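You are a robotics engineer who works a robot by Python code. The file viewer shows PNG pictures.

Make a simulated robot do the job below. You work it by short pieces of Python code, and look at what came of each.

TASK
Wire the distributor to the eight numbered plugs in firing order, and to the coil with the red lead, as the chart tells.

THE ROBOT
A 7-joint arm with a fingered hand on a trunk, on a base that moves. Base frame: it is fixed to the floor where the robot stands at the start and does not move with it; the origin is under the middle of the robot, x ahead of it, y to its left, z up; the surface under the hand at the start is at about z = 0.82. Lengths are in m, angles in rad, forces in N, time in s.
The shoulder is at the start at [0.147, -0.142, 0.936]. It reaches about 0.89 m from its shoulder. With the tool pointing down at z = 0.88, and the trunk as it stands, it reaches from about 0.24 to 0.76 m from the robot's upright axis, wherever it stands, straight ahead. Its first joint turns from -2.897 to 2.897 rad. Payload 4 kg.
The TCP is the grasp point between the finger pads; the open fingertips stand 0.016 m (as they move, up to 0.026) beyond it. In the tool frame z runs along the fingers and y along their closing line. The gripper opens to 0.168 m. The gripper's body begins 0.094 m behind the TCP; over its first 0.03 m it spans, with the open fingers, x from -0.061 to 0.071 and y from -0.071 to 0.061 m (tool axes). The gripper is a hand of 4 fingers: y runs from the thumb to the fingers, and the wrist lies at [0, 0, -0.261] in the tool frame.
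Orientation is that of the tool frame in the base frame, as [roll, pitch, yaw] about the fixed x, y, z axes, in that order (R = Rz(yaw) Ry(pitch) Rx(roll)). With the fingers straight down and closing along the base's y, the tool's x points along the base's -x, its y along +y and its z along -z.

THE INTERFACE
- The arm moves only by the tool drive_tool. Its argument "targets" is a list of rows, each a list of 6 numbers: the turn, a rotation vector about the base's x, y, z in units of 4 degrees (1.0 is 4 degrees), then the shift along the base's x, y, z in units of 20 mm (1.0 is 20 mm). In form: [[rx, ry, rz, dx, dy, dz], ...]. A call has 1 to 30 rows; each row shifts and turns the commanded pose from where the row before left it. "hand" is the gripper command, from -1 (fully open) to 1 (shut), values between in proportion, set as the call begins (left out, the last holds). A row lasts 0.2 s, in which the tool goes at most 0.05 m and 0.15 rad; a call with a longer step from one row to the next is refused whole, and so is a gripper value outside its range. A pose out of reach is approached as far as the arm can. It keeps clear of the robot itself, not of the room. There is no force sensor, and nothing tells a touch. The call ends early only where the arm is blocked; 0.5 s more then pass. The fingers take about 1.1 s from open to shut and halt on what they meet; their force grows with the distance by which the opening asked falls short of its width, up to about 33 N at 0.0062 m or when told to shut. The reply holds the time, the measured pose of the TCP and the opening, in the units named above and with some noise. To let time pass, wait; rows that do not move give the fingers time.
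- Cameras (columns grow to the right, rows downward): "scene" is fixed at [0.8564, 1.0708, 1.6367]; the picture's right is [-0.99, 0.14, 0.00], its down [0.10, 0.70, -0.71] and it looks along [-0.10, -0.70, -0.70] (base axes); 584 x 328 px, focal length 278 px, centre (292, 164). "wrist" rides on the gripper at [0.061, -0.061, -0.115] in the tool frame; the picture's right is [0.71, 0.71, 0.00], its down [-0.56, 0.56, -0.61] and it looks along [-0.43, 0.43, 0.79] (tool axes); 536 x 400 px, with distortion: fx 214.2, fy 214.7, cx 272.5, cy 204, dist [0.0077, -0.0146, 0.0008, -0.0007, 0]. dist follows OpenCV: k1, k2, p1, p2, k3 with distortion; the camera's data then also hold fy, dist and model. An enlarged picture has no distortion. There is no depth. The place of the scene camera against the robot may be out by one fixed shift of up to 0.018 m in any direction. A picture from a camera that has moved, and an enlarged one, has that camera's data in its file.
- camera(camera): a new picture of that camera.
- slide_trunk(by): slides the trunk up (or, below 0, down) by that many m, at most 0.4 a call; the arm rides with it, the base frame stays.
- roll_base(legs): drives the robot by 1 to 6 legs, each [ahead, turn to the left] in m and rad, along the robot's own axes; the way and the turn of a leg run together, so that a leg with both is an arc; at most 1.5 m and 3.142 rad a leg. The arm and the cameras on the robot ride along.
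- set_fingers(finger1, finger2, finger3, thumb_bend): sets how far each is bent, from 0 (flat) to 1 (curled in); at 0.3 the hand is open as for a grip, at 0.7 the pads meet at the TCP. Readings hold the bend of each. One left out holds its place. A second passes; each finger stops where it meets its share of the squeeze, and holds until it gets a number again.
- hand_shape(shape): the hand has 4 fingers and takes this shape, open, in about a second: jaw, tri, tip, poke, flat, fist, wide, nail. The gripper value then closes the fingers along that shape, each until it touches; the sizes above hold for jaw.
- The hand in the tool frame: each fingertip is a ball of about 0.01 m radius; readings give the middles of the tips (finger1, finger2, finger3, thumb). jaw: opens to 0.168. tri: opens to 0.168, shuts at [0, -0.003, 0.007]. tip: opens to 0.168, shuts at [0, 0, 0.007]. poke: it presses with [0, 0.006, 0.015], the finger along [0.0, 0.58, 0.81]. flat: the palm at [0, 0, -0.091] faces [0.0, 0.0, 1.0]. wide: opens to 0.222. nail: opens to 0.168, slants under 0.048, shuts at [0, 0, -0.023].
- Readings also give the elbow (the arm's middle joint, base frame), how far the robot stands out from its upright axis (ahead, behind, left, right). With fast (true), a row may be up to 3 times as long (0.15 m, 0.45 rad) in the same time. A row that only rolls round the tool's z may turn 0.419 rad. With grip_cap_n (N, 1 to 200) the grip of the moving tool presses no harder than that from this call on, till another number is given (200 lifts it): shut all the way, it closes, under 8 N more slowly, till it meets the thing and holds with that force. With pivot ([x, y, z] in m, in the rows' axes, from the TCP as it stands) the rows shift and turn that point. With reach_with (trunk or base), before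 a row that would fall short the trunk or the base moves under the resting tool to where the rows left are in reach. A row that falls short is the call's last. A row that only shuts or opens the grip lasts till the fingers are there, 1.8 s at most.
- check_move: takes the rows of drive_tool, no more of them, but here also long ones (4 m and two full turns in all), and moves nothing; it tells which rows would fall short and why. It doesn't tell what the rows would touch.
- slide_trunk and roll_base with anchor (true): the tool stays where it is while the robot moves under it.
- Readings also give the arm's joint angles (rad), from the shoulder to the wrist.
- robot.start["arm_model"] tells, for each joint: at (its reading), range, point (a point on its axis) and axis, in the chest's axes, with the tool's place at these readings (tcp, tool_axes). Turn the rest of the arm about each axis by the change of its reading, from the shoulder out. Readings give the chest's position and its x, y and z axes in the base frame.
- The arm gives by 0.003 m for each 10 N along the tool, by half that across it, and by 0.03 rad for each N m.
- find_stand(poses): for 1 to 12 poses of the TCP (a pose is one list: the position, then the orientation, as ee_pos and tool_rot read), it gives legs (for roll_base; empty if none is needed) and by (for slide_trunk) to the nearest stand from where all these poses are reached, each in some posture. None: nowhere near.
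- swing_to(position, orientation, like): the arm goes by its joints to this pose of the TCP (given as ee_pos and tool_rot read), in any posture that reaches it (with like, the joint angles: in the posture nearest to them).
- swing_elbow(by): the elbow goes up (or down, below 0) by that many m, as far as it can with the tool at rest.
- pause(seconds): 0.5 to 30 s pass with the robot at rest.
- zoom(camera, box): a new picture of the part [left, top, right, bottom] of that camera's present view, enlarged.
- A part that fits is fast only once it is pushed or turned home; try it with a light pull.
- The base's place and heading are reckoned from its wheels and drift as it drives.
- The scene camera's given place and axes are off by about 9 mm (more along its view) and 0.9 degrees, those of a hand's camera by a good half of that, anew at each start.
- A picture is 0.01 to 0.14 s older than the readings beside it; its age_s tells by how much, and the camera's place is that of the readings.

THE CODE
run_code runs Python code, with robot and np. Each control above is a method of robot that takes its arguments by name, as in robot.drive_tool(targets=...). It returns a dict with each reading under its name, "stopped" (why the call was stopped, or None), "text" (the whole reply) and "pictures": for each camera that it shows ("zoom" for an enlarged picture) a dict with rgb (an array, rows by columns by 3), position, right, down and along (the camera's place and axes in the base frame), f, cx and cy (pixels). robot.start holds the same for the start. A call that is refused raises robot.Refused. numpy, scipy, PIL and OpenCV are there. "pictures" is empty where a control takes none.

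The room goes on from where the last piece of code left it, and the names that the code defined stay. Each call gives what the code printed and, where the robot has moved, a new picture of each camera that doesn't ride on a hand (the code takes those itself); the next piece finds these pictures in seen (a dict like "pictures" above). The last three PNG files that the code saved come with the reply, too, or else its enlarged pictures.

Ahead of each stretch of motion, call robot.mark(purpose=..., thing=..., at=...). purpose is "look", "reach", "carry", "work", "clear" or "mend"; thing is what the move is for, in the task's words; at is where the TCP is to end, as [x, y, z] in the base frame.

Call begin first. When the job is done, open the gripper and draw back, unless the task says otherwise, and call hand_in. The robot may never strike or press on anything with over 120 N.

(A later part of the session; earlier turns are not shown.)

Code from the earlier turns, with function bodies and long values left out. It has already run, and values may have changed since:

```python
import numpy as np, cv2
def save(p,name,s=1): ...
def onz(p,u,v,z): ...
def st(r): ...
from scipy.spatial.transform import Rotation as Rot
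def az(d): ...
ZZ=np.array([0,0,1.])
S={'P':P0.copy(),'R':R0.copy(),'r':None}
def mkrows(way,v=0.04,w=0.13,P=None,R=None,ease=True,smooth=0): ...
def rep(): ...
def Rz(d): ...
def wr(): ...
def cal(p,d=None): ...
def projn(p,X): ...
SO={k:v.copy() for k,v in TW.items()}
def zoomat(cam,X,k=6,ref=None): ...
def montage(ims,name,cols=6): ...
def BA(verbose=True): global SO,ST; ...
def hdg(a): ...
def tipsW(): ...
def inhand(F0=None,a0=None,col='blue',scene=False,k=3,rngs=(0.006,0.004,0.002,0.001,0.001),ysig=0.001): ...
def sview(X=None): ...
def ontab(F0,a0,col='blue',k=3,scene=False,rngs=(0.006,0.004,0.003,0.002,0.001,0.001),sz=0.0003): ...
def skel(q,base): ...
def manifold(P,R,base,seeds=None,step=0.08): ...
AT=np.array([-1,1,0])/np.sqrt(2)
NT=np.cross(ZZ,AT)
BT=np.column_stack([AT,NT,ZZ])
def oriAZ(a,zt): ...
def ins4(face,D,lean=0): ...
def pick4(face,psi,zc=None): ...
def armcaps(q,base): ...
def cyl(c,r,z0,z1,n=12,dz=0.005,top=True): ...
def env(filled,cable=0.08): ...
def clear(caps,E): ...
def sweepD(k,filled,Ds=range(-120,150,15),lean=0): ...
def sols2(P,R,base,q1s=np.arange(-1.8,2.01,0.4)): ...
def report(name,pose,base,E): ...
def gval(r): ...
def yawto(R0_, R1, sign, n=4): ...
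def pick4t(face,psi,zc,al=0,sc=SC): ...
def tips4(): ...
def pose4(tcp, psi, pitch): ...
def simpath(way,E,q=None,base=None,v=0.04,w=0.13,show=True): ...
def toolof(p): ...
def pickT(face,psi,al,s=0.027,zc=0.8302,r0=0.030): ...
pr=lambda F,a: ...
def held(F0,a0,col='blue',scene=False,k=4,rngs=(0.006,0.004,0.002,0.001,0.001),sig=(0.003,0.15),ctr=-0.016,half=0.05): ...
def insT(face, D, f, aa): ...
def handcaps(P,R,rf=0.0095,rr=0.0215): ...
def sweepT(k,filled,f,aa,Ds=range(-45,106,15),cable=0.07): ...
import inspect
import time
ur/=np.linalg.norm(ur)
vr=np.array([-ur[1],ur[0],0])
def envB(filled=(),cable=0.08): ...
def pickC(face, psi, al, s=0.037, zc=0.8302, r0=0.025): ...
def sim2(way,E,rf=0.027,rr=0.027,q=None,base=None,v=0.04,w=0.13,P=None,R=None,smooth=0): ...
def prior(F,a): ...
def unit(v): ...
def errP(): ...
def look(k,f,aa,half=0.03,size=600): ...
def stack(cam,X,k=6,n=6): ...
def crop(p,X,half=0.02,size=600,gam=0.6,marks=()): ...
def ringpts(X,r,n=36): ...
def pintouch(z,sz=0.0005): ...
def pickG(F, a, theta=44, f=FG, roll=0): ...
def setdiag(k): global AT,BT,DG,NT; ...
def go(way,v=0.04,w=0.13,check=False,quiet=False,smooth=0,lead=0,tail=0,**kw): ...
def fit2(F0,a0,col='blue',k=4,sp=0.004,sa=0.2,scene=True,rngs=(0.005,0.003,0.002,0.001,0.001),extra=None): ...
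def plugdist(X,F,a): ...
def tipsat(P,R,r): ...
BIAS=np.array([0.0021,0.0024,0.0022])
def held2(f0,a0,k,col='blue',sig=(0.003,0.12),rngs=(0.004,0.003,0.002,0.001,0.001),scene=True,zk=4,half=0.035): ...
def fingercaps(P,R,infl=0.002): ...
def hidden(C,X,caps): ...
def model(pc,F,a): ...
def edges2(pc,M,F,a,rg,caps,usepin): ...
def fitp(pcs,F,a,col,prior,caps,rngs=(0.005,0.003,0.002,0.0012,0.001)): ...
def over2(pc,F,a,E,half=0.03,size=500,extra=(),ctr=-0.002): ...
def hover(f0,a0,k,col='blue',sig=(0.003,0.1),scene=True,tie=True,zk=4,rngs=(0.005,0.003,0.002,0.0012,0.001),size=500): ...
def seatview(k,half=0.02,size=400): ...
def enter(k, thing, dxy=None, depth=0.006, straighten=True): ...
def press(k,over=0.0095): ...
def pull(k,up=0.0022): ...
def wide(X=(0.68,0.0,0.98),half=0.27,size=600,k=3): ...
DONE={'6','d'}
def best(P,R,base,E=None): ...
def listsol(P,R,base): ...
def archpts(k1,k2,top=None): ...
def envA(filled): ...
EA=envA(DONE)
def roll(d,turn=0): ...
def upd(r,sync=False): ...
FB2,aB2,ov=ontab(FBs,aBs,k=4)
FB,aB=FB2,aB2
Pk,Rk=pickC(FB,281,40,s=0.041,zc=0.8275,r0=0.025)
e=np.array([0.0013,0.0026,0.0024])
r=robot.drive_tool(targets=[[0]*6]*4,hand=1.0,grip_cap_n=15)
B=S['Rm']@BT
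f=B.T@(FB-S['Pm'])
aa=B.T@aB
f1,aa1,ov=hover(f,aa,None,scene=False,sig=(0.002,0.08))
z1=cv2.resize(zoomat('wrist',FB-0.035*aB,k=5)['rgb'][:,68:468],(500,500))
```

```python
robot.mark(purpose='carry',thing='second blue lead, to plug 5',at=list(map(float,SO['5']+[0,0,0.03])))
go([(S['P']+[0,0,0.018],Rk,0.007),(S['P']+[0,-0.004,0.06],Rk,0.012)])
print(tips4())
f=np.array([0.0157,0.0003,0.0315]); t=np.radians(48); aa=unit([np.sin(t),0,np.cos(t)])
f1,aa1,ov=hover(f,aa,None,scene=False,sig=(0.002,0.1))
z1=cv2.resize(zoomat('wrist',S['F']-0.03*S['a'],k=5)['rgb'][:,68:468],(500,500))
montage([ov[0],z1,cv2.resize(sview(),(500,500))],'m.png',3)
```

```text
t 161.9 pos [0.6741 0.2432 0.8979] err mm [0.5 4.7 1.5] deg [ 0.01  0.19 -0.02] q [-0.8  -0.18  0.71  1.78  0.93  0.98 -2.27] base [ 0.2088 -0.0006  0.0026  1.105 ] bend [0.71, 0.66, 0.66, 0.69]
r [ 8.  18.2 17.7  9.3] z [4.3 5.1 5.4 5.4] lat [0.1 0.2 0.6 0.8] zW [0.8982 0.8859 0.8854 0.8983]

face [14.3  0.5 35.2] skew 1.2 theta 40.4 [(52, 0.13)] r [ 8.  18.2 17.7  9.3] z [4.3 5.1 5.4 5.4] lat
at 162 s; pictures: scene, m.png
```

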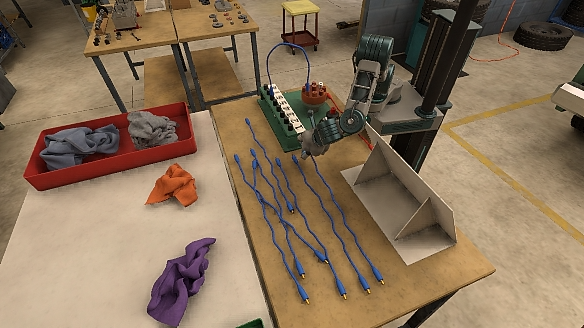

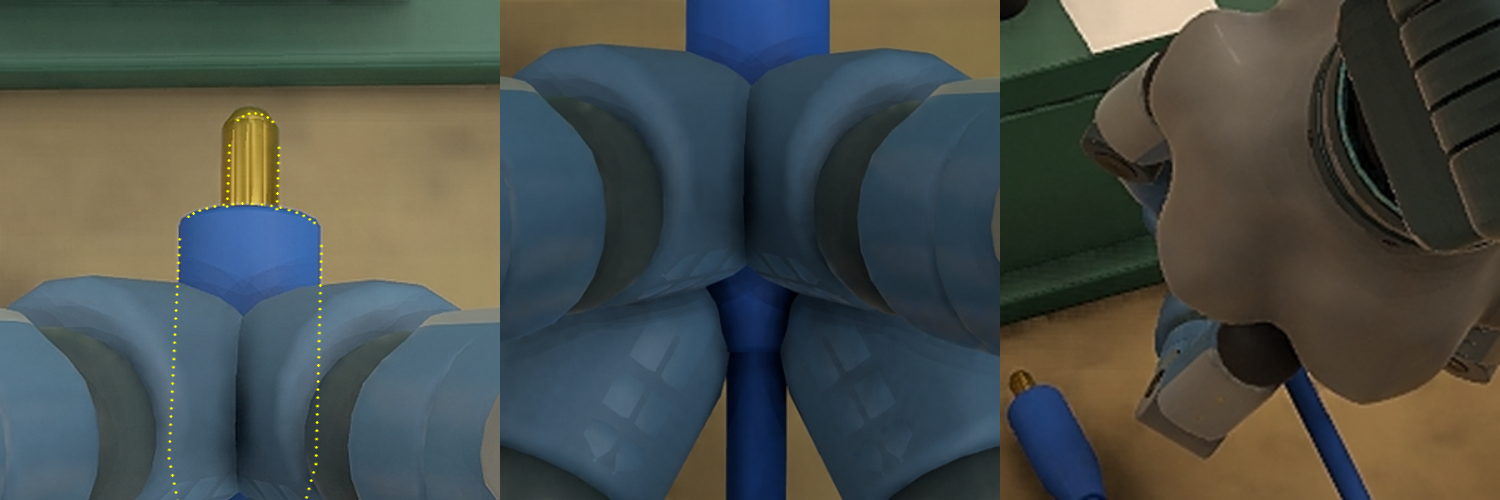

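```python
f=np.array([0.015,0.0003,0.0335]); t=np.radians(45); aa=unit([np.sin(t),0,np.cos(t)])
D=-28
Ph,Rh=insT(SO['5']+[0,0,0.0245],D,f,aa); ys=yawto(S['R'],Rh,-1,4)
way=[(np.array([0.672,0.235,0.97]),Rz(-15)@S['R'],0.02),(np.array([0.69,0.17,1.02]),ys[1],0.03),(np.array([0.73,0.05,1.03]),ys[2],0.03),(Ph-BIAS+[0,0.012,0.022],Rh,0.025),(Ph-BIAS,Rh,0.012)]
sim2(way,EA,0.018,0.01,smooth=1,w=0.11); 
sim2([(Ph-[0,0,0.024],Rh)],EA,0.018,0.01,q=sim2(way,EA,0.018,0.01),P=Ph,R=Rh)
go(way,check=True,smooth=1,w=0.11)
```

```text
rows 26 unreached 0 margin 0.00 skel 0.093 arm (0.031, 'j5', 'chart') hand (0.0221, 'tip3', 'P6', array([ 0.755, -0.061,  0.986])) q [-0.72  1.09 -0.11  2.57  0.08 -0.1  -0.69]
rows 23 unreached 1 margin 0.00 skel 0.093 arm (0.031, 'j5', 'chart') hand (0.0221, 'tip3', 'P6', array([ 0.755, -0.061,  0.986])) q [-0.97  1.42  0.03  2.41  0.03 -0.08 -0.75]
rows 1 unreached 0 margin 0.14 skel 0.231 arm (0.053, 'j6', 'archd') hand (0.0131, 'tip1', 't5', array([ 0.758, -0.059,  0.964])) q [-0.97  1.4   0.11  2.42  0.04 -0.17 -0.73]
30 every row is in reach
fingertips at the last pose, as now bent (base frame): [[0.758, -0.053, 0.98], [0.773, -0.053, 0.993], [0.761, -0.075, 0.993], [0.752, -0.063, 0.98]]
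at 162 s; pictures: scene
```

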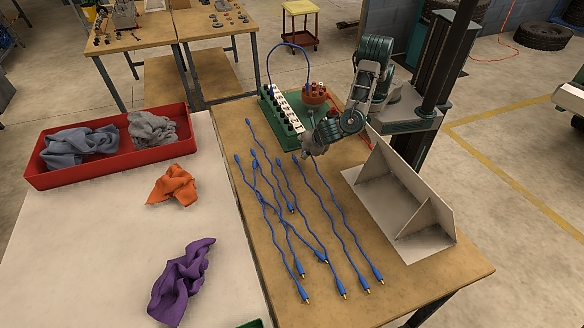

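```python
D=-35
Ph,Rh=insT(SO['5']+[0,0,0.0245],D,f,aa); ys=yawto(S['R'],Rh,-1,4)
way=[(np.array([0.675,0.235,0.97]),Rz(-20)@S['R'],0.02),(np.array([0.70,0.17,1.02]),ys[1],0.03),(np.array([0.745,0.05,1.03]),ys[2],0.03),(Ph-BIAS+[0,0.012,0.022],Rh,0.025),(Ph-BIAS,Rh,0.012)]
print(len(mkrows(way,w=0.125)[0]))
go(way,smooth=1,w=0.125)
time.sleep(0.2)
f1,aa1,ov=hover(f,aa,'5')
montage(ov+[wide(k=2.4,size=500)],'m.png',3)
```

```text
27
t 163.2 pos [0.6748 0.2379 0.9528] err mm [-81.5 297.9 -33.2] deg [-42.11  89.86  94.2 ] q [-0.82 -0.1   0.82  1.41  1.46  1.22 -2.7 ] base [0.2089 0.0006 0.0025 1.1061] bend [0.71, 0.66, 0.66, 0.69]
wrist hole off [3.8 1.2] sc 0; scene hole off [3.8 1.2] sc 0; 
face [15.1 -0.4 33.5] skew 0.8 theta 44.9 [(2, 0.47), (0, 9)] r [ 8.  18.2 17.7  9.3] z [4.3 5.1 5.4 5.4] lat 
tip-hole [-100.2  254.8    8.2] lean [ -5.6 -56.8]
at 164 s; pictures: scene, m.png
```

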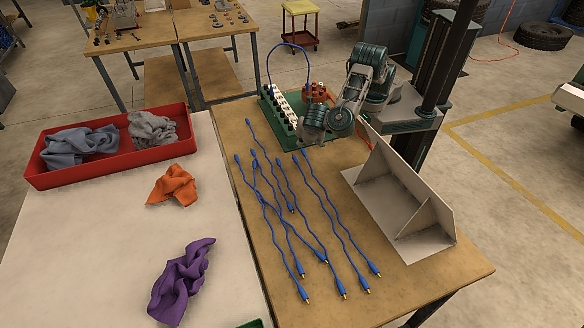

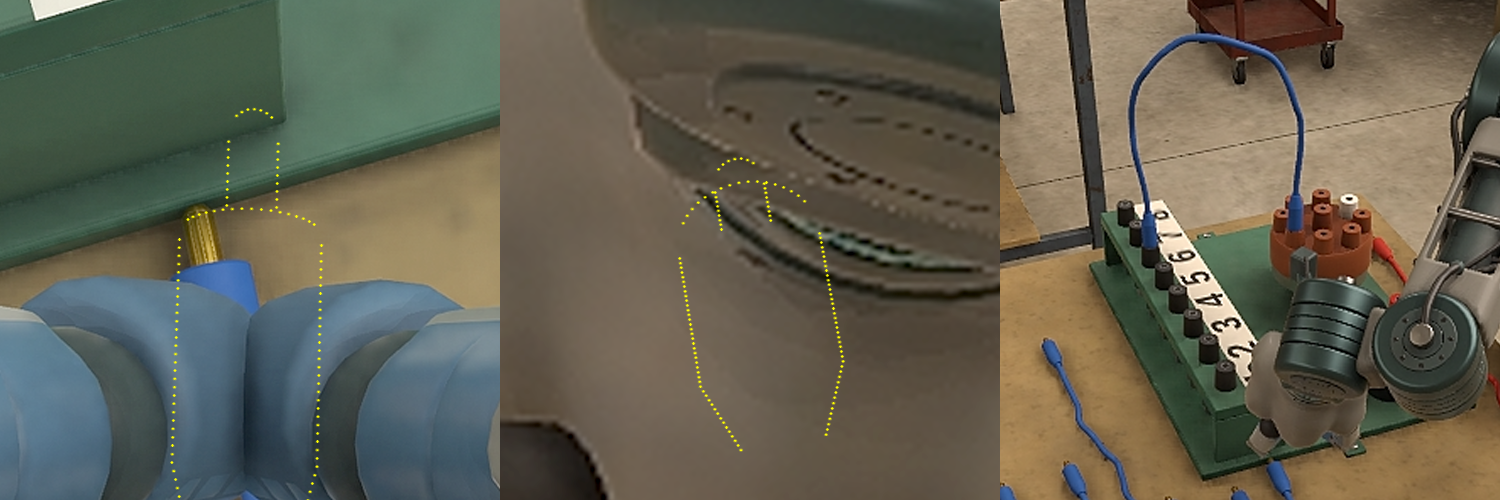

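```python
print(S['r']['text'][:500])
upd(S['r'],True)
def go(way,v=0.04,w=0.13,check=False,quiet=False,smooth=0,lead=0,tail=0,**kw):
    rows,pp,rr=mkrows(way,v,w,smooth=smooth); rows=[[0.0]*6]*lead+rows+[[0.0]*6]*tail
    if check:
        print(len(rows),robot.check_move(targets=rows[:30])['text']); return
    if len(rows)>6:
        tx=robot.check_move(targets=rows[:30])['text']
        if 'every row is in reach' not in tx: raise RuntimeError('not run: '+tx[:400])
    for i in range(0,len(rows),30):
        r=robot.drive_tool(targets=rows[i:i+30],**kw); upd(r)
        j=int(np.clip(i+30-lead,0,len(pp)-1)); off=np.linalg.norm(S['Pm']-pp[j]); ang=Rot.from_matrix(S['Rm']@rr[j].as_matrix().T).magnitude()
        if r['stopped'] or off>0.02 or ang>0.06:
            upd(r,True); raise RuntimeError('ended early: '+r['text'][:400])
    S['P']=pp[-1].copy(); S['R']=rr[-1].as_matrix()
    if not quiet: rep()
    return r
w=wr(); save(w,'w.png',1.5)
FB2,aB2,ov=ontab(FB+[0,-0.005,0],az(280),k=3,rngs=(0.015,0.01,0.006,0.004,0.002,0.001))
montage(ov,'m.png',1)
```

```text
t: 163.2
ee_pos: [0.6748, 0.2379, 0.9528]
tool_rot: [-2.609, -0.47, -2.57]
finger_gap: 0.0115
shape: jaw
bend: [0.71, 0.66, 0.66, 0.69]
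fingertips: [[0.008, 0.0001, 0.0043], [0.0002, 0.0182, 0.0051], [-0.0177, 0.0006, 0.0054], [0.0008, -0.0093, 0.0054]]
joint angles: [-0.822, -0.096, 0.815, 1.41, 1.463, 1.218, -2.695]
elbow: [0.5115, 0.2943, 1.2569]
out of reach, approached as far as the arm can: row 4 (row 4: joint 5 at its end (1 is at the shoulder); short by 0.011 m and 0.052 rad)
joints allo
F [0.6679 0.2041 0.8279] a [-0.0937 -0.9956 -0.    ] n,res [(13, 0.02)] 
heading 264.6 in tool [-0.0351  0.0408  0.1179] [ 0.5505 -0.5357  0.6403]
at 164 s; pictures: w.png, m.png
```

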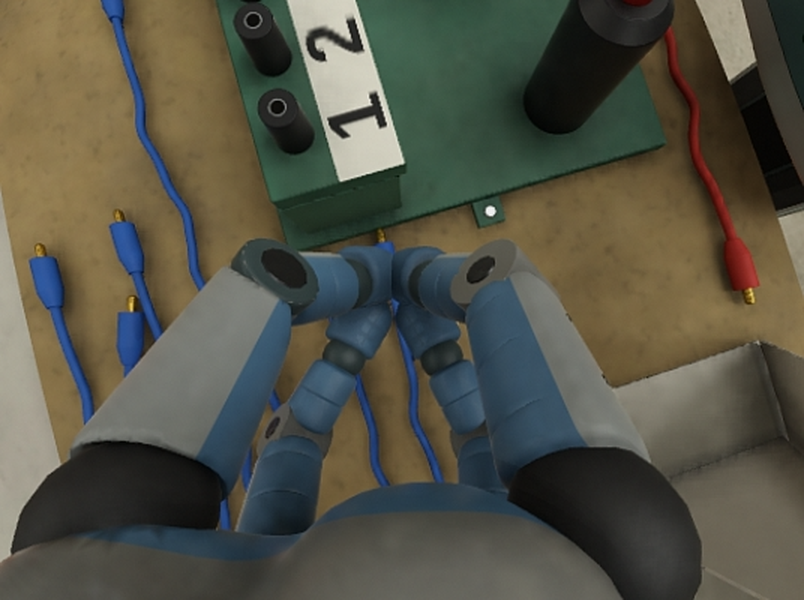

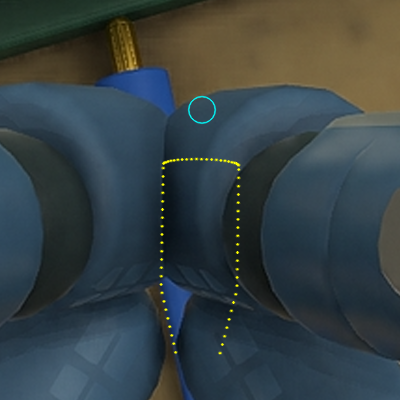

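```python
Pv,Rv=pickC(np.array([0.683,0.187,0.8277]),277,8,s=0.047,r0=0.03)
robot.mark(purpose='mend',thing='second blue lead, dropped plug',at=list(map(float,Pv)))
pre=Pv+[0,0.012,0.06]
sim2([(pre,Rv)],EA,0.03,0.03)
go([(pre-BIAS,Rv)],v=0.025,hand=gval(0.030),grip_cap_n=200)
FB2,aB2,ov=ontab(np.array([0.683,0.187,0.8277]),az(275),k=3,rngs=(0.012,0.008,0.006,0.004,0.002,0.001))
montage(ov,'m.png',1); save(wr(),'w.png',1.5)
```

```text
rows 5 unreached 0 margin 0.23 skel 0.135 arm (0.079, 'j5', 'chart') hand (0.0284, 'tipt', 'plate', array([0.679, 0.233, 0.9  ])) q [-0.76  0.23  0.29  2.13  0.18  0.77 -2.07]
t 165.3 pos [0.6795 0.2327 0.9001] err mm [2.8 1.8 2.7] deg [-0.2  -0.03  0.12] q [-0.79  0.26  0.29  2.12  0.18  0.78 -2.09] base [0.2099 0.001  0.0025 1.1038] bend [0.6, 0.61, 0.61, 0.6]
F [0.6837 0.1844 0.8274] a [ 0.1406 -0.9901  0.0003] n,res [(123, 0.06)] 
heading 278.1 in tool [ 0.0279 -0.0253  0.0789] [ 0.688  -0.7116  0.1423]
at 165 s; pictures: scene, m.png, w.png
```

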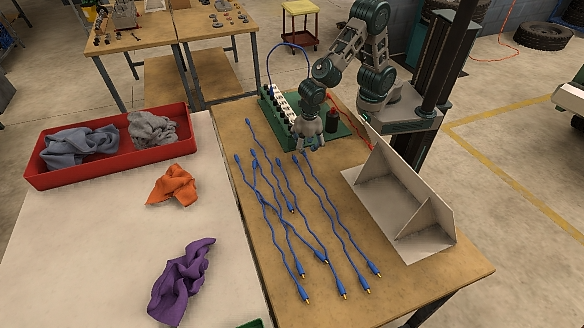

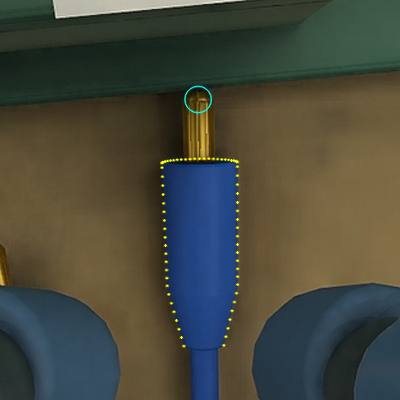

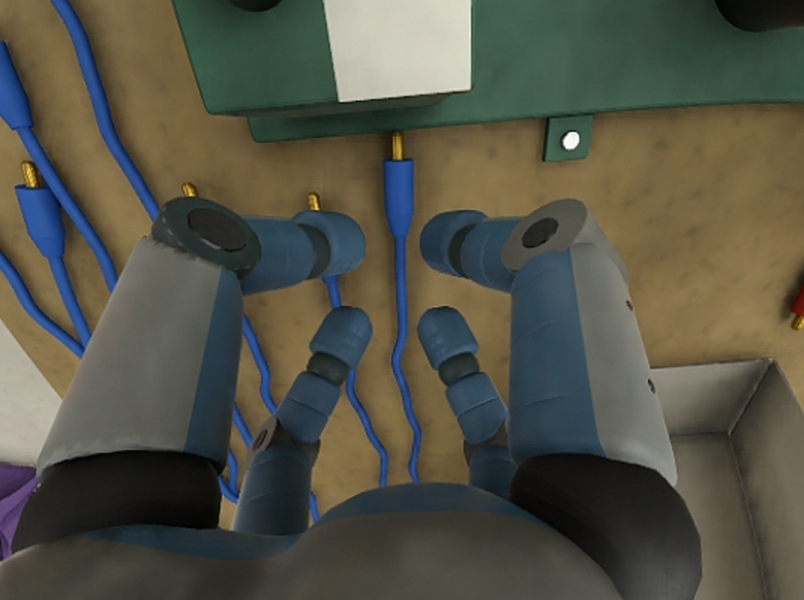

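```python
FB,aB=FB2,aB2
Pk,Rk=pickC(FB,278,3,s=0.048,zc=0.8290,r0=0.028)
print(sorted([(round(clear([c],EA)[0],4),)+clear([c],EA)[1:] for c in handcaps(Pk,Rk,0.028,0.028)])[:3])
e=np.array([0.002,0.002,0.0024])
go([(Pk-e+[0,0.003,0.02],Rk,0.016),(Pk-e,Rk,0.007)],hand=gval(0.028))
print(tips4(),'resid',np.round((S['Pm']-Pk)*1000,1))
def inhand(F,a):
    B=S['Rm']@BT; return B.T@(F-S['Pm']),B.T@a
def wz(X,k=5,size=500): return cv2.resize(zoomat('wrist',X,k=k)['rgb'][:,68:468],(size,size))
z0=wz(FB-0.03*aB,4); print(np.round(inhand(FB,aB)[0]*1000,1))
montage([z0],'m.png',1)
```

```text
[(0.007, 'proxt', 'plate'), (0.01, 'distt', 'sup'), (0.0127, 'tipt', 'board')]
t 167.0 pos [0.6781 0.2199 0.8389] err mm [1.3 3.  4.8] deg [ 0.04 -0.14  0.25] q [-0.72  0.3   0.41  2.22  0.06  0.52 -2.1 ] base [0.2099 0.001  0.0025 1.1038] bend [0.62, 0.62, 0.62, 0.61]
r [27.6 26.2 27.3 26.7] z [5.3 6.9 7.  5.6] lat [-0.2  0.5 -0.2 -0.3] zW [0.8346 0.831  0.831  0.8343] resid [-0.7  1.   2.4]
[35.3 -0.4 13.3]
at 167 s; pictures: scene, m.png
```

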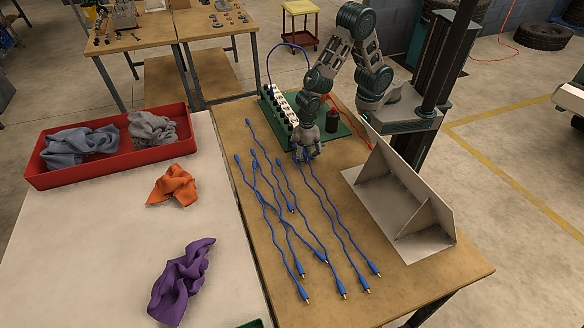

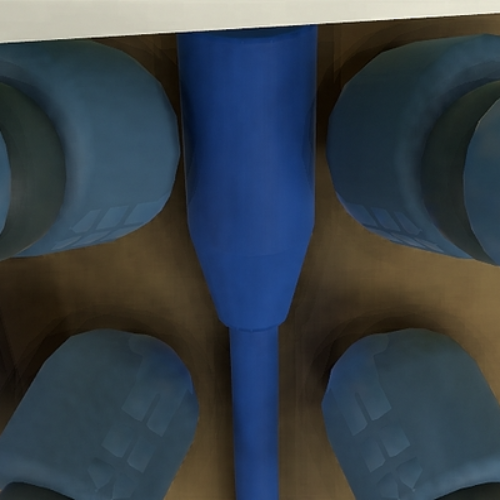

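```python
r=robot.set_fingers(finger2=0.72,finger3=0.72); upd(r); rep(); print(tips4())
z1=wz(FB-0.03*aB,4)
montage([z0,z1],'m.png',2)
```

```text
t 168.1 pos [0.6801 0.2217 0.8402] err mm [3.3 4.8 6.1] deg [ 0.35 -0.3   0.36] q [-0.72  0.3   0.4   2.22  0.05  0.52 -2.1 ] base [0.2098 0.0011 0.0028 1.1038] bend [0.62, 0.65, 0.68, 0.61]
r [27.6 19.3 12.  26.7] z [5.3 7.7 8.1 5.6] lat [-0.2 -0.3 -0.2 -0.3] zW [0.8357 0.8318 0.8318 0.8356]
at 168 s; pictures: scene, m.png
```

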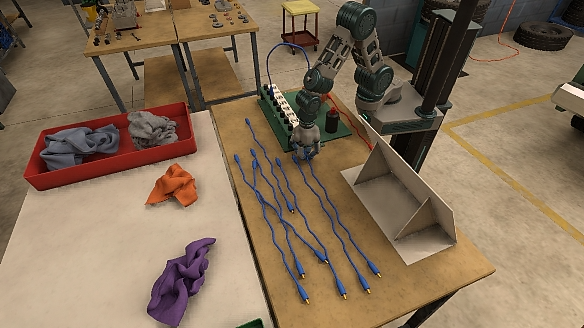

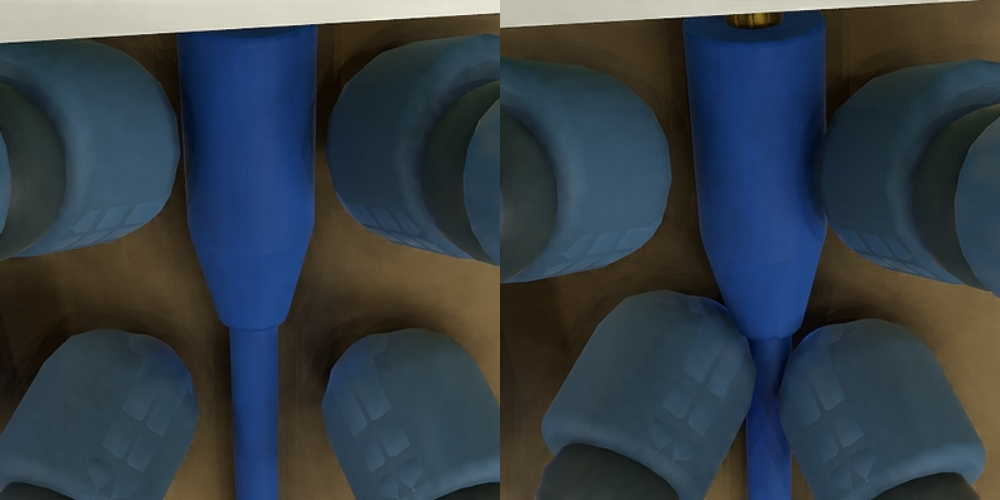

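```python
w=wr(); save(w,'w.png',1.5)
Xc=SO['1']+ur*-0.04+vr*-0.02; Xc[2]=0.906
ps=stack('scene',Xc,n=3)
edge=[SO['1']*[1,1,0]+ur*-0.04+vr*b+ZZ*0.906 for b in np.arange(-0.07,0.031,0.005)]
montage([crop(ps,Xc,half=0.07,size=700,gam=0.8,marks=edge)],'m.png',1)
print(w['position'],list(w.keys()))
```

```text
[0.6898 0.1418 0.9598] ['position', 'right', 'down', 'along', 'f', 'cx', 'cy', 'fy', 'dist', 'model', 'age_s', 'rgb']
at 168 s; pictures: w.png, m.png
```

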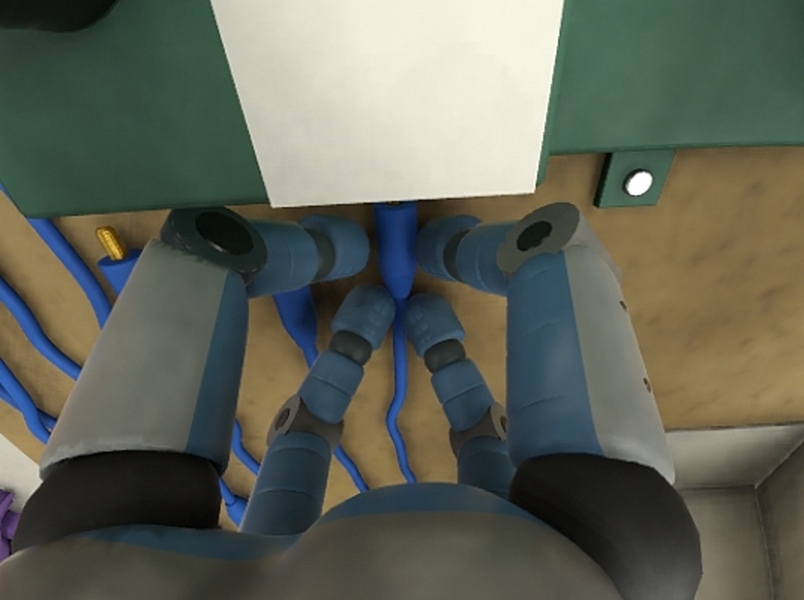

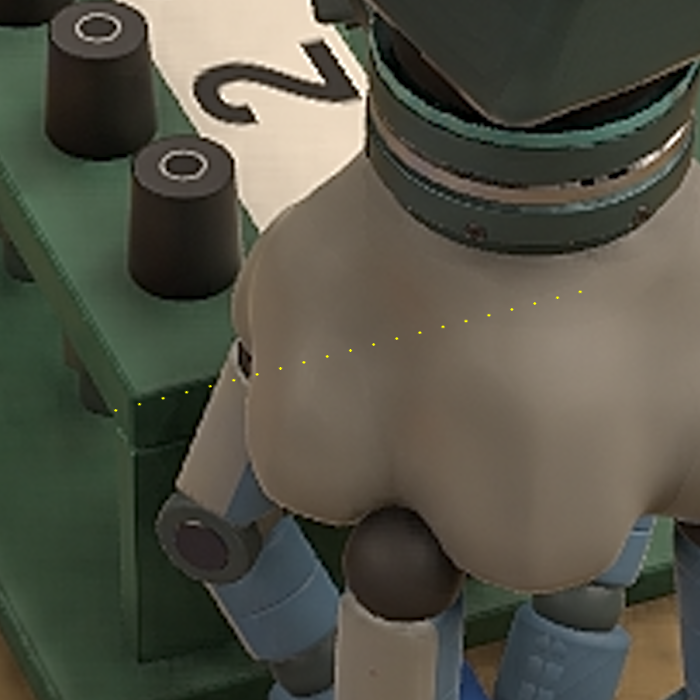

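```python
cs=onz(cal(ps),*( (np.array([135,398])-350)/ (700/(2*0.07*cal(ps)['f']/((Xc-cal(ps)['position'])@cal(ps)['along']))) + projn(cal(ps),Xc)),0.906); print(cs)
cw=onz(cal(w),28/1.5,218/1.5,0.906); print(cw)
for uv in [(275,208),(535,193),(543,183)]: print(onz(cal(w),uv[0]/1.5,uv[1]/1.5,0.906))
zw=zoomat('wrist',cw,k=5); zs=stack('scene',cs,n=3)
montage([crop(zw,cw,half=0.01,size=500,gam=0.7,marks=[cw]),crop(zs,cs,half=0.015,size=500,gam=0.7,marks=[cs])],'m.png',2)
```

```text
[0.7443 0.174  0.906 ]
[0.7408 0.1693 0.906 ]
[0.701  0.1619 0.906 ]
[0.6624 0.1535 0.906 ]
[0.6618 0.152  0.906 ]
at 168 s; pictures: m.png
```

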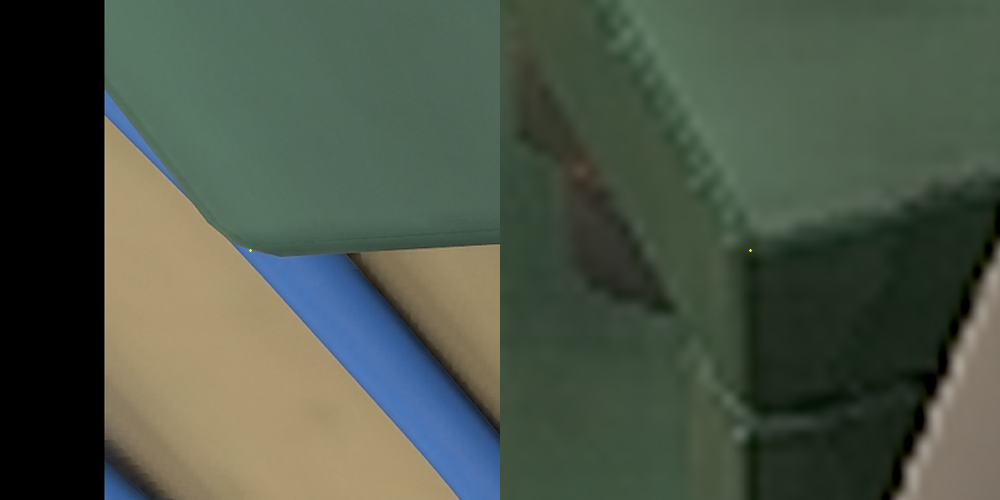

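```python
ZP=0.904
def platept(a,b,z=ZP): 
    X=SO['1']+ur*a+vr*b; X[2]=z; return X
def envB(filled=(),cable=0.08):
    pts,names=env(filled,cable); keep=np.array([n!='plate' for n in names]); pts=pts[keep]; names=[n for n in names if n!='plate']
    pl=[platept(a,b) for a in np.r_[np.arange(-0.035,0,0.005),np.arange(0,0.386,0.01)] for b in np.linspace(-0.0613,0.024,15)]
    e0=np.array([0.445,0.121]); e1=np.array([0.671,0.167]); d=(e1-e0)/np.linalg.norm(e1-e0); n=np.array([d[1],-d[0]])
    bd=[tuple(e0+d*a+n*b)+(0.8305,) for a in np.arange(0,0.32,0.004) for b in (0,0.005,0.01,0.02)]
    tab=[(x,y,0.824) for x in np.arange(0.58,0.605,0.004) for y in np.arange(0.15,0.176,0.004)]
    sup=[platept(-0.035,b,z) for b in np.arange(-0.06,0.024,0.005) for z in np.arange(0.83,0.904,0.005)]
    return np.concatenate([pts,pl,bd,tab,sup]),names+['plate']*len(pl)+['board']*len(bd)+['tab']*len(tab)+['sup']*len(sup)
EA=envA(DONE)
def pickV(F,psi,s=0.030,zc=0.8312,al=0):
    t=np.radians(al); R=oriAZ(az(psi)*np.cos(t)+ZZ*np.sin(t),-ZZ*np.cos(t)+az(psi)*np.sin(t))
    c=np.array(F)-s*az(psi); c[2]=zc; return c-0.0065*R[:,2],R
Pk,Rk=pickV(FB,278,s=0.031,al=1)
print(sorted([(round(clear([c],EA)[0],4),)+clear([c],EA)[1:] for c in handcaps(Pk,Rk,0.029,0.029)])[:3],Pk,S['P'])
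e=np.array([0.002,0.003,0.0024])
go([(S['P']+[0,0,0.004],S['R'],0.004),(Pk-e+[0,0,0.001],Rk,0.004),(Pk-e,Rk,0.002)],hand=gval(0.029),grip_cap_n=200)
print(tips4(),'resid',np.round((S['Pm']-Pk)*1000,1))
FB2,aB2,ov=ontab(FB,aB,k=3)
print(np.round(inhand(FB2,aB2)[0]*1000,1))
montage([wz(FB-0.03*aB,4)],'m.png',1)
```

```text
[(-0.0002, 'proxt', 'sup'), (0.0013, 'distt', 'sup'), (0.0087, 'tipt', 'board')] [0.6794 0.2152 0.8377] [0.6768 0.2169 0.8341]
t 169.4 pos [0.6802 0.2172 0.8388] err mm [2.8 5.  3.5] deg [-0.2  -0.01  0.44] q [-0.69  0.3   0.4   2.23  0.02  0.51 -2.12] base [0.2099 0.0012 0.0027 1.1038] bend [0.61, 0.61, 0.61, 0.61]
r [29.3 29.  29.5 27.7] z [6.1 6.7 5.9 5.9] lat [ 0.6  0.   0.5 -0.5] zW [0.8331 0.8317 0.8325 0.8333] resid [0.8 2.  1.1]
F [0.6838 0.1824 0.8277] a [ 0.1616 -0.9869  0.0001] n,res [(75, 0.03)] 
heading 279.3 in tool [ 0.0257 -0.0235  0.0119] [ 0.6963 -0.7175  0.0208]
[34.8  1.5 11.9]
at 169 s; pictures: scene, m.png
```

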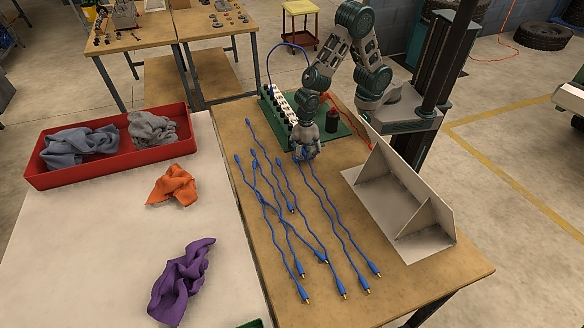

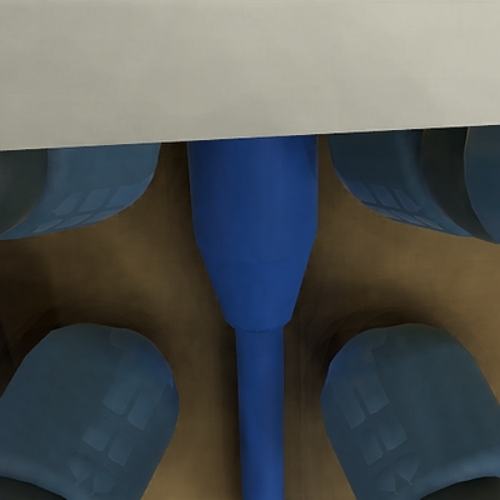

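```python
go([(S['P']+[0,0,-0.0012],Rk,0.002)],hand=1.0,grip_cap_n=20,tail=5)
print(tips4())
go([(S['P']+[0,0.006,0.02],Rk,0.008)])
print(tips4())
f=np.array([0.034,0,0.0105]); aa=unit([1,0,0.0])
f1,aa1,ov=hover(f,aa,None,scene=False,sig=(0.002,0.08))
montage([ov[0],wz(S['F']-0.03*S['a'],4)],'m.png',2)
```

```text
t 171.0 pos [0.6791 0.2158 0.8359] err mm [1.7 3.6 1.8] deg [-0.04  0.01  0.32] q [-0.69  0.3   0.4   2.24  0.02  0.51 -2.12] base [0.21   0.0011 0.0027 1.1037] bend [0.65, 0.67, 0.67, 0.64]
r [20.5 15.8 16.3 20.2] z [5.5 6.1 5.8 5. ] lat [-0.2 -0.2  0.2  0.6] zW [0.8307 0.8296 0.8299 0.8312]
t 172.2 pos [0.6799 0.2204 0.8562] err mm [2.5 2.2 2.1] deg [-0.04  0.01  0.32] q [-0.7   0.3   0.34  2.23  0.02  0.58 -2.11] base [0.21   0.001  0.0024 1.1038] bend [0.65, 0.67, 0.67, 0.64]
r [20.5 15.8 16.3 20.2] z [5.5 6.1 5.8 5. ] lat [-0.2 -0.2  0.2  0.6] zW [0.851  0.8499 0.8502 0.8515]

face [32.3  1.  10.6] skew 0.6 theta 89.4 [(43, 0.04)] r [20.5 15.8 16.3 20.2] z [5.5 6.1 5.8 5. ] lat
at 172 s; pictures: scene, m.png
```

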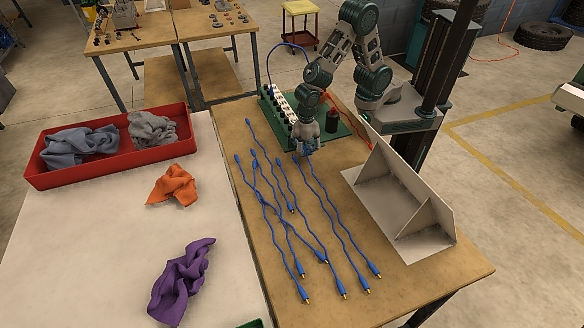

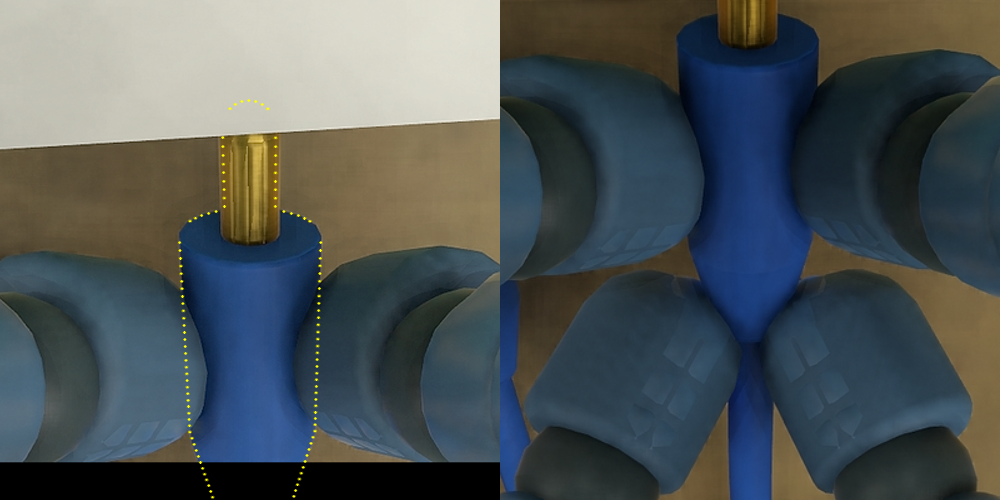

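```python
PSI=hdg(ur); print(PSI)
def onplate(f,edge_s=0.028,b=-0.049,press=0.001):
    R=pickV(np.zeros(3),PSI)[1]; Fp=platept(-0.035+edge_s,b,ZP+0.0085-press); return Fp-R@(BT@f),R
f=np.array([0.0325,0.0008,0.0098])
Pp,Rp=onplate(f)
way=[(np.array([S['P'][0]-0.004,S['P'][1]-0.003,Pp[2]+0.008]),Rp,0.022),(Pp-BIAS+[0,0,0.012],Rp,0.022),(Pp-BIAS,Rp,0.008)]
sim2([(w_[0]+BIAS,w_[1]) for w_ in way],EA,0.021,0.021)
robot.mark(purpose='carry',thing='second blue lead, boot onto the plate edge for a full grip',at=list(map(float,Pp)))
go(way); print(tips4(),'resid',np.round((S['Pm']-Pp)*1000,1))
f1,aa1,ov=hover(f,aa,None,scene=False,sig=(0.002,0.08))
print('face a,b,z',np.round([(S['F']-SO['1'])@ur,(S['F']-SO['1'])@vr,S['F'][2]],4))
montage([ov[0],wz(S['F']-0.03*S['a'],4),cv2.resize(sview(),(500,500))],'m.png',3)
```

```text
281.9800471470409
rows 4 unreached 0 margin 0.23 skel 0.186 arm (0.06, 'link1', 'coil') hand (-0.0004, 'tipt', 'plate', array([0.672, 0.16 , 0.921])) q [-0.58  0.33  0.05  2.33 -0.    0.76 -2.31]
t 174.5 pos [0.6737 0.1602 0.9223] err mm [3.5 2.4 3.2] deg [-0.24  0.26  0.01] q [-0.6   0.36  0.06  2.31  0.    0.77 -2.33] base [0.21   0.001  0.0025 1.1034] bend [0.65, 0.67, 0.67, 0.64]
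r [20.5 15.3 16.3 20.2] z [5.5 5.7 5.8 5. ] lat [-0.2  0.1  0.2  0.6] zW [0.9169 0.9166 0.9164 0.9173] resid [ 1.4 -0.   1. ]

face [31.8  1.1 10.1] skew 3.0 theta 96.5 [(50, 0.09)] r [20.5 15.3 16.3 20.2] z [5.5 5.7 5.8 5. ] lat 
face a,b,z [-0.0083 -0.0494  0.913 ]
at 174 s; pictures: scene, m.png
```

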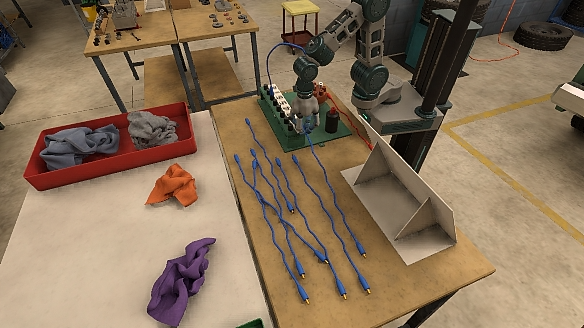

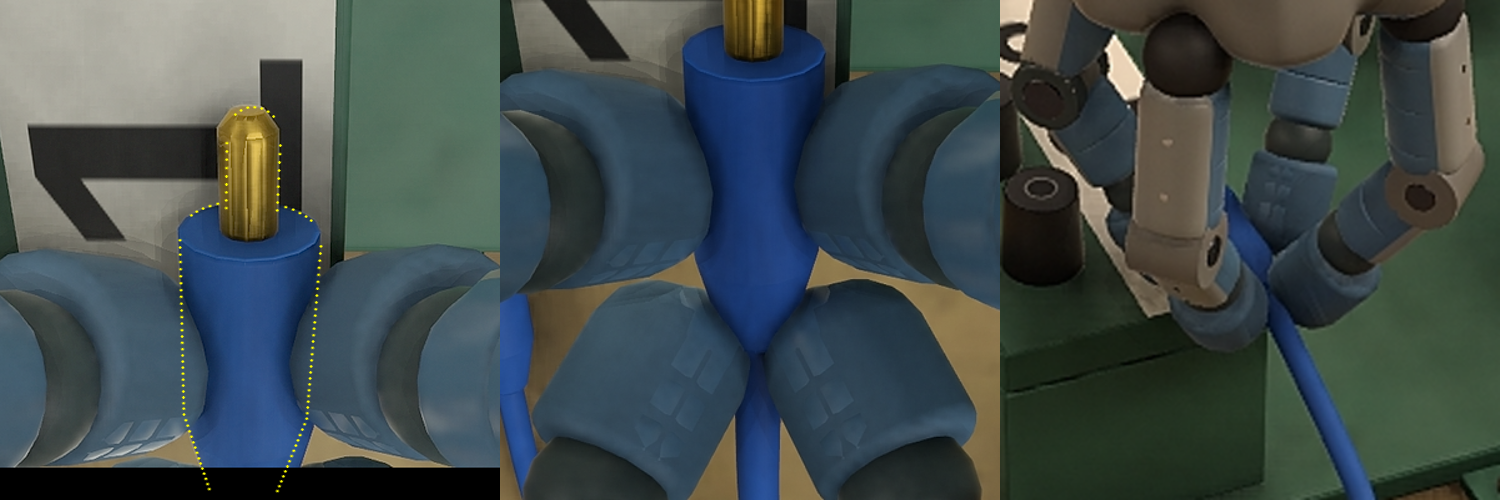

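```python
def rock(deg,piv_t,shift=(0,0,0),n=4,P=None,R=None):
    # pitch the hand back about the side axis through piv_t (tool axes)
    P=S['P'] if P is None else P; R=S['R'] if R is None else R; c=P+R@piv_t; ax=R@NT; o=[]
    sgn=1 if (Rot.from_rotvec(ax*0.1).apply(R[:,2])-R[:,2])@(R@AT)>0 else -1
    for t in np.arange(1,n+1)/n:
        Q=Rot.from_rotvec(ax*sgn*np.radians(deg)*t).as_matrix(); o.append((c+np.array(shift)*t-Q@R@piv_t,Q@R))
    return o
way=rock(28,AT*0.0144+ZZ*0.0053,shift=-ur*0.0015+[0,0,-0.001])
sim2([(w_[0]+errP(),w_[1]) for w_ in way],EA,0.028,0.028); go(way,check=True)
robot.mark(purpose='reach',thing='second blue lead, fingers under the boot',at=list(map(float,way[-1][0]+BIAS)))
r=robot.set_fingers(finger2=0.61,finger3=0.61); upd(r); print(tips4())
go(way,w=0.12); print(tips4())
t=np.radians(66); f=np.array([0.030,0.001,0.017]); aa=unit([np.sin(t),0,np.cos(t)])
f1,aa1,ov=hover(f,aa,None,scene=False,sig=(0.002,0.1))
print('face a,b,z',np.round([(S['F']-SO['1'])@ur,(S['F']-SO['1'])@vr,S['F'][2]],4),S['a'])
montage([ov[0],wz(S['F']-0.03*S['a'],4),cv2.resize(sview(),(500,500))],'m.png',3)
```

```text
rows 4 unreached 0 margin 0.24 skel 0.129 arm (0.063, 'link1', 'coil') hand (-0.0014, 'tipt', 'plate', array([0.671, 0.159, 0.919])) q [-0.83  0.16  0.32  2.19  0.62  0.77 -2.3 ]
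5 every row is in reach
fingertips at the last pose, as now bent (base frame): [[0.661, 0.144, 0.916], [0.66, 0.167, 0.904], [0.682, 0.172, 0.903], [0.689, 0.151, 0.916]]
r [20.5 25.7 27.5 20.2] z [5.5 6.  5.7 5. ] lat [-0.2  0.   0.4  0.6] zW [0.9172 0.9166 0.9167 0.9176]
t 177.0 pos [0.6717 0.1649 0.9171] err mm [2.  4.8 6.4] deg [ 0.06 -0.24  0.3 ] q [-0.82  0.14  0.31  2.18  0.63  0.78 -2.3 ] base [0.2095 0.0011 0.0028 1.1035] bend [0.65, 0.62, 0.62, 0.64]
r [20.5 27.  28.3 20.2] z [5.5 6.8 6.  5. ] lat [-0.2  0.7  0.4  0.6] zW [0.9191 0.9023 0.9024 0.9196]

face [30.2  0.7 16.9] skew -0.7 theta 67.1 [(47, 0.34)] r [20.5 27.  28.3 20.2] z [5.5 6.8 6.  5. ] lat 
face a,b,z [-0.0088 -0.0486  0.9183] [ 0.2224 -0.9707  0.0908]
at 177 s; pictures: scene, m.png
```

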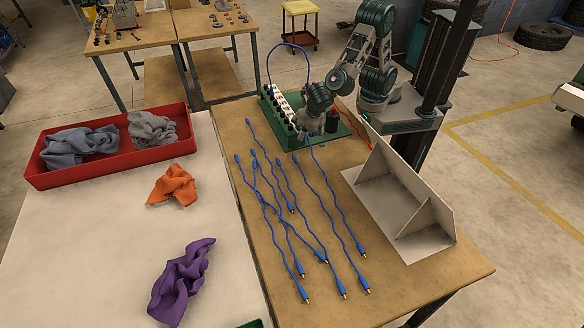

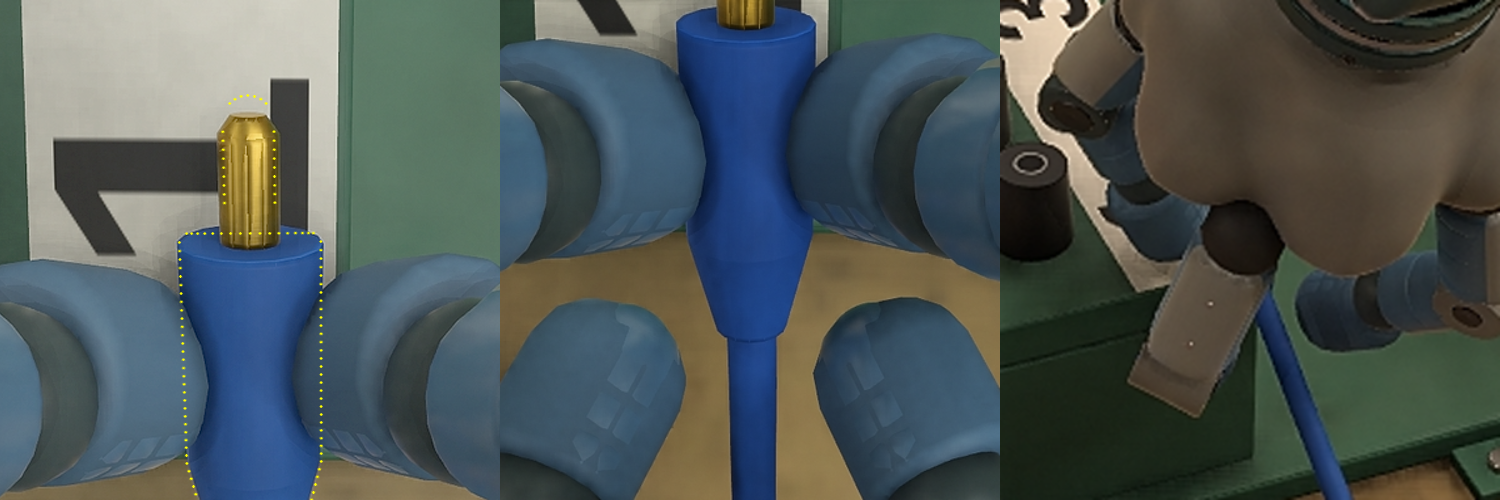

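```python
t=np.radians(81); f=np.array([0.031,0.001,0.014]); aa=unit([np.sin(t),0,np.cos(t)])
f1,aa1,ov=hover(f,aa,None,scene=False,sig=(0.003,0.1),rngs=(0.003,0.002,0.001,0.001))
def cage(f,aa):
    T=np.array(S['r']['fingertips'])@BT; o=''
    for nm,m in (('front',T[:,0]>0),('rear',T[:,0]<0)):
        c=T[m].mean(0); d=f-c; o+='%s s %.1f off %.1f lat %.1f; '%(nm,d@aa*1000,(d[0]*aa[2]-d[2]*aa[0])*1000,np.abs(T[m,1]).mean()*1000)
    print(o)
cage(f1,aa1)
print('face a,b,z',np.round([(S['F']-SO['1'])@ur,(S['F']-SO['1'])@vr,S['F'][2]],4),S['a'])
montage([ov[0]],'m.png',1)
```

```text
face [29.3  0.5 14.1] skew -2.0 theta 90.0 [(48, 0.11)] r [20.5 27.  28.3 20.2] z [5.5 6.8 6.  5. ] lat 
front s 14.6 off -8.9 lat 14.1; rear s 48.7 off -7.8 lat 19.7; 
face a,b,z [-0.0109 -0.0485  0.9203] [ 0.2192 -0.8545  0.4709]
at 177 s; pictures: m.png
```

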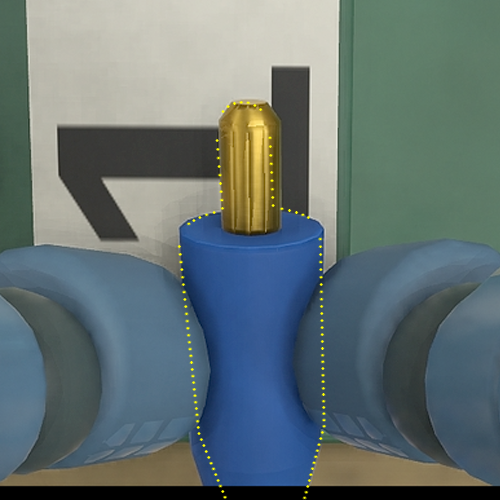

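```python
def model(pc,F,a):
    v=unit(F-pc['position']); n=unit(np.cross(a,v)); m=np.cross(n,a); X=[];N=[];K=[]   # m: across the axis, away from the camera
    m*=np.sign(m@v); sg=np.sign(a@v)
    for s in np.r_[np.arange(-0.0115,-0.0025,0.001),np.arange(0.001,0.0425,0.001)]:
        r=0.0034 if s<0 else np.interp(s,[0.028,0.0431],[0.0085,0.00475])
        for q in (1,-1): X.append(F-s*a+q*r*n); N.append(q*n); K.append(0 if s<0 else 1)
    for t in np.radians(np.arange(-60,61,7.5)):
        X.append(F+0.0085*(np.sin(t)*n-sg*np.cos(t)*m)); N.append(a); K.append(1 if abs(np.sin(t))*0.0085>0.0038 or sg>0 else -1)
    for t in np.radians(np.arange(-40,41,20)): X.append(F+0.0153*a+0.002*(np.sin(t)*n-sg*np.cos(t)*m)); N.append(a); K.append(2)
    for t in np.radians([-70,-60,60,70]): X.append(F-0.0431*a+0.00475*(np.sin(t)*n+sg*np.cos(t)*m)); N.append(-a); K.append(-1)
    return np.array(X),np.array(N),np.array(K)
src=inspect.getsource(edges2).replace("for i in np.where(~hid)[0]:","for i in np.where(~hid&(K>=0))[0]:"); exec(src)
way=rock(3,AT*0.0144+ZZ*0.0053,shift=[0,0,-0.003],n=1)
go(way,v=0.002); print(tips4())
t=np.radians(70); f=np.array([0.030,0.001,0.016]); aa=unit([np.sin(t),0,np.cos(t)])
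f1,aa1,ov=hover(f,aa,None,scene=False,sig=(0.002,0.1),rngs=(0.003,0.002,0.001,0.001)); cage(f1,aa1)
montage([ov[0],wz(S['F']-0.03*S['a'],4)],'m.png',2)
```

```text
t 177.6 pos [0.6727 0.1655 0.9165] err mm [3.  5.6 9.6] deg [-0.08 -0.46 -0.02] q [-0.84  0.12  0.36  2.16  0.69  0.78 -2.29] base [ 0.2091 -0.0003  0.0025  1.1046] bend [0.65, 0.62, 0.62, 0.64]
r [20.5 27.  28.3 20.2] z [5.5 6.8 6.  5. ] lat [-0.2  0.7  0.4  0.6] zW [0.9193 0.9009 0.901  0.9199]

face [30.7  0.8 13.8] skew -0.3 theta 75.9 [(50, 0.07)] r [20.5 27.  28.3 20.2] z [5.5 6.8 6.  5. ] lat 
front s 17.6 off -4.4 lat 14.1; rear s 50.5 off 5.0 lat 19.7;
at 178 s; pictures: scene, m.png
```

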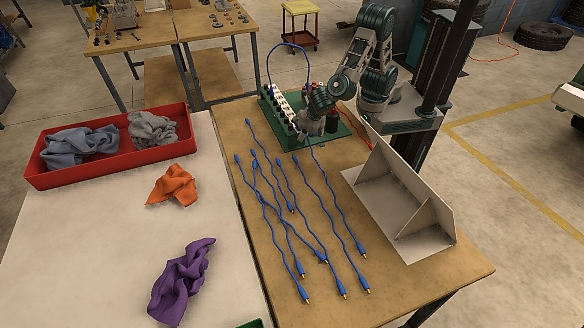

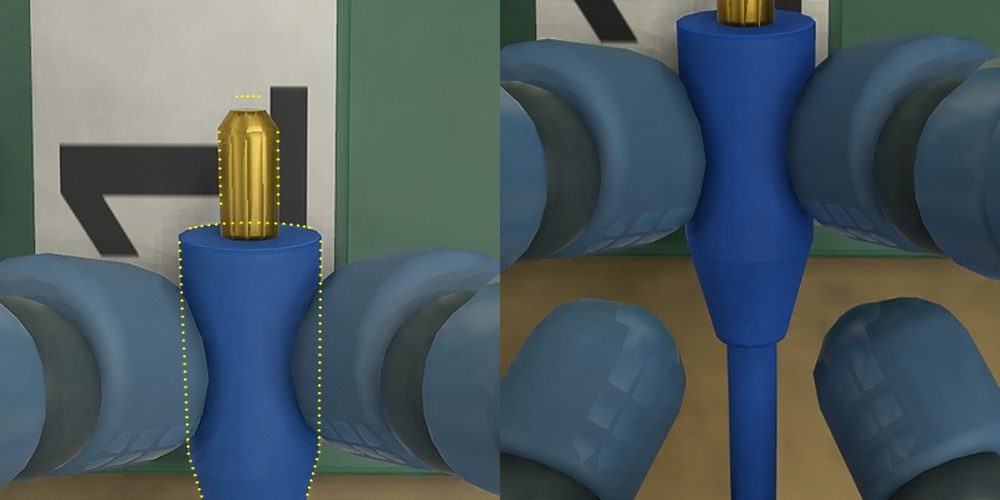

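```python
way=rock(14,AT*0.0144+ZZ*0.0053,shift=-ur*0.002+[0,0,0.005],n=2)
sim2([(w_[0]+errP(),w_[1]) for w_ in way],EA,0.028,0.028); go(way,check=True)
go(way,w=0.1); print(tips4())
t=np.radians(62); f=np.array([0.028,0.001,0.018]); aa=unit([np.sin(t),0,np.cos(t)])
f1,aa1,ov=hover(f,aa,None,scene=False,sig=(0.002,0.1),rngs=(0.003,0.002,0.001,0.001)); cage(f1,aa1)
montage([ov[0],wz(S['F']-0.03*S['a'],4)],'m.png',2)
```

```text
rows 2 unreached 0 margin 0.40 skel 0.079 arm (0.015, 'j5', 'chart') hand (0.0008, 'tipt', 'plate', array([0.67 , 0.161, 0.909])) q [-0.9   0.02  0.58  2.03  0.96  0.82 -2.33]
2 every row is in reach
fingertips at the last pose, as now bent (base frame): [[0.661, 0.146, 0.918], [0.651, 0.168, 0.894], [0.689, 0.177, 0.893], [0.689, 0.153, 0.918]]
t 178.6 pos [0.6726 0.1672 0.9139] err mm [3.1 6.4 5.5] deg [ 0.11 -0.18  0.38] q [-0.89  0.02  0.58  2.04  0.95  0.81 -2.31] base [0.2074 0.0011 0.0029 1.105 ] bend [0.65, 0.62, 0.62, 0.64]
r [20.5 27.  28.3 20.2] z [5.5 6.8 6.  5. ] lat [-0.2  0.7  0.4  0.6] zW [0.9203 0.8959 0.8954 0.9208]

face [28.7  0.5 16.9] skew -2.8 theta 51.7 [(49, 0.15)] r [20.5 27.  28.3 20.2] z [5.5 6.8 6.  5. ] lat 
front s 18.2 off -0.5 lat 14.1; rear s 44.2 off 21.6 lat 19.7;
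at 179 s; pictures: scene, m.png
```

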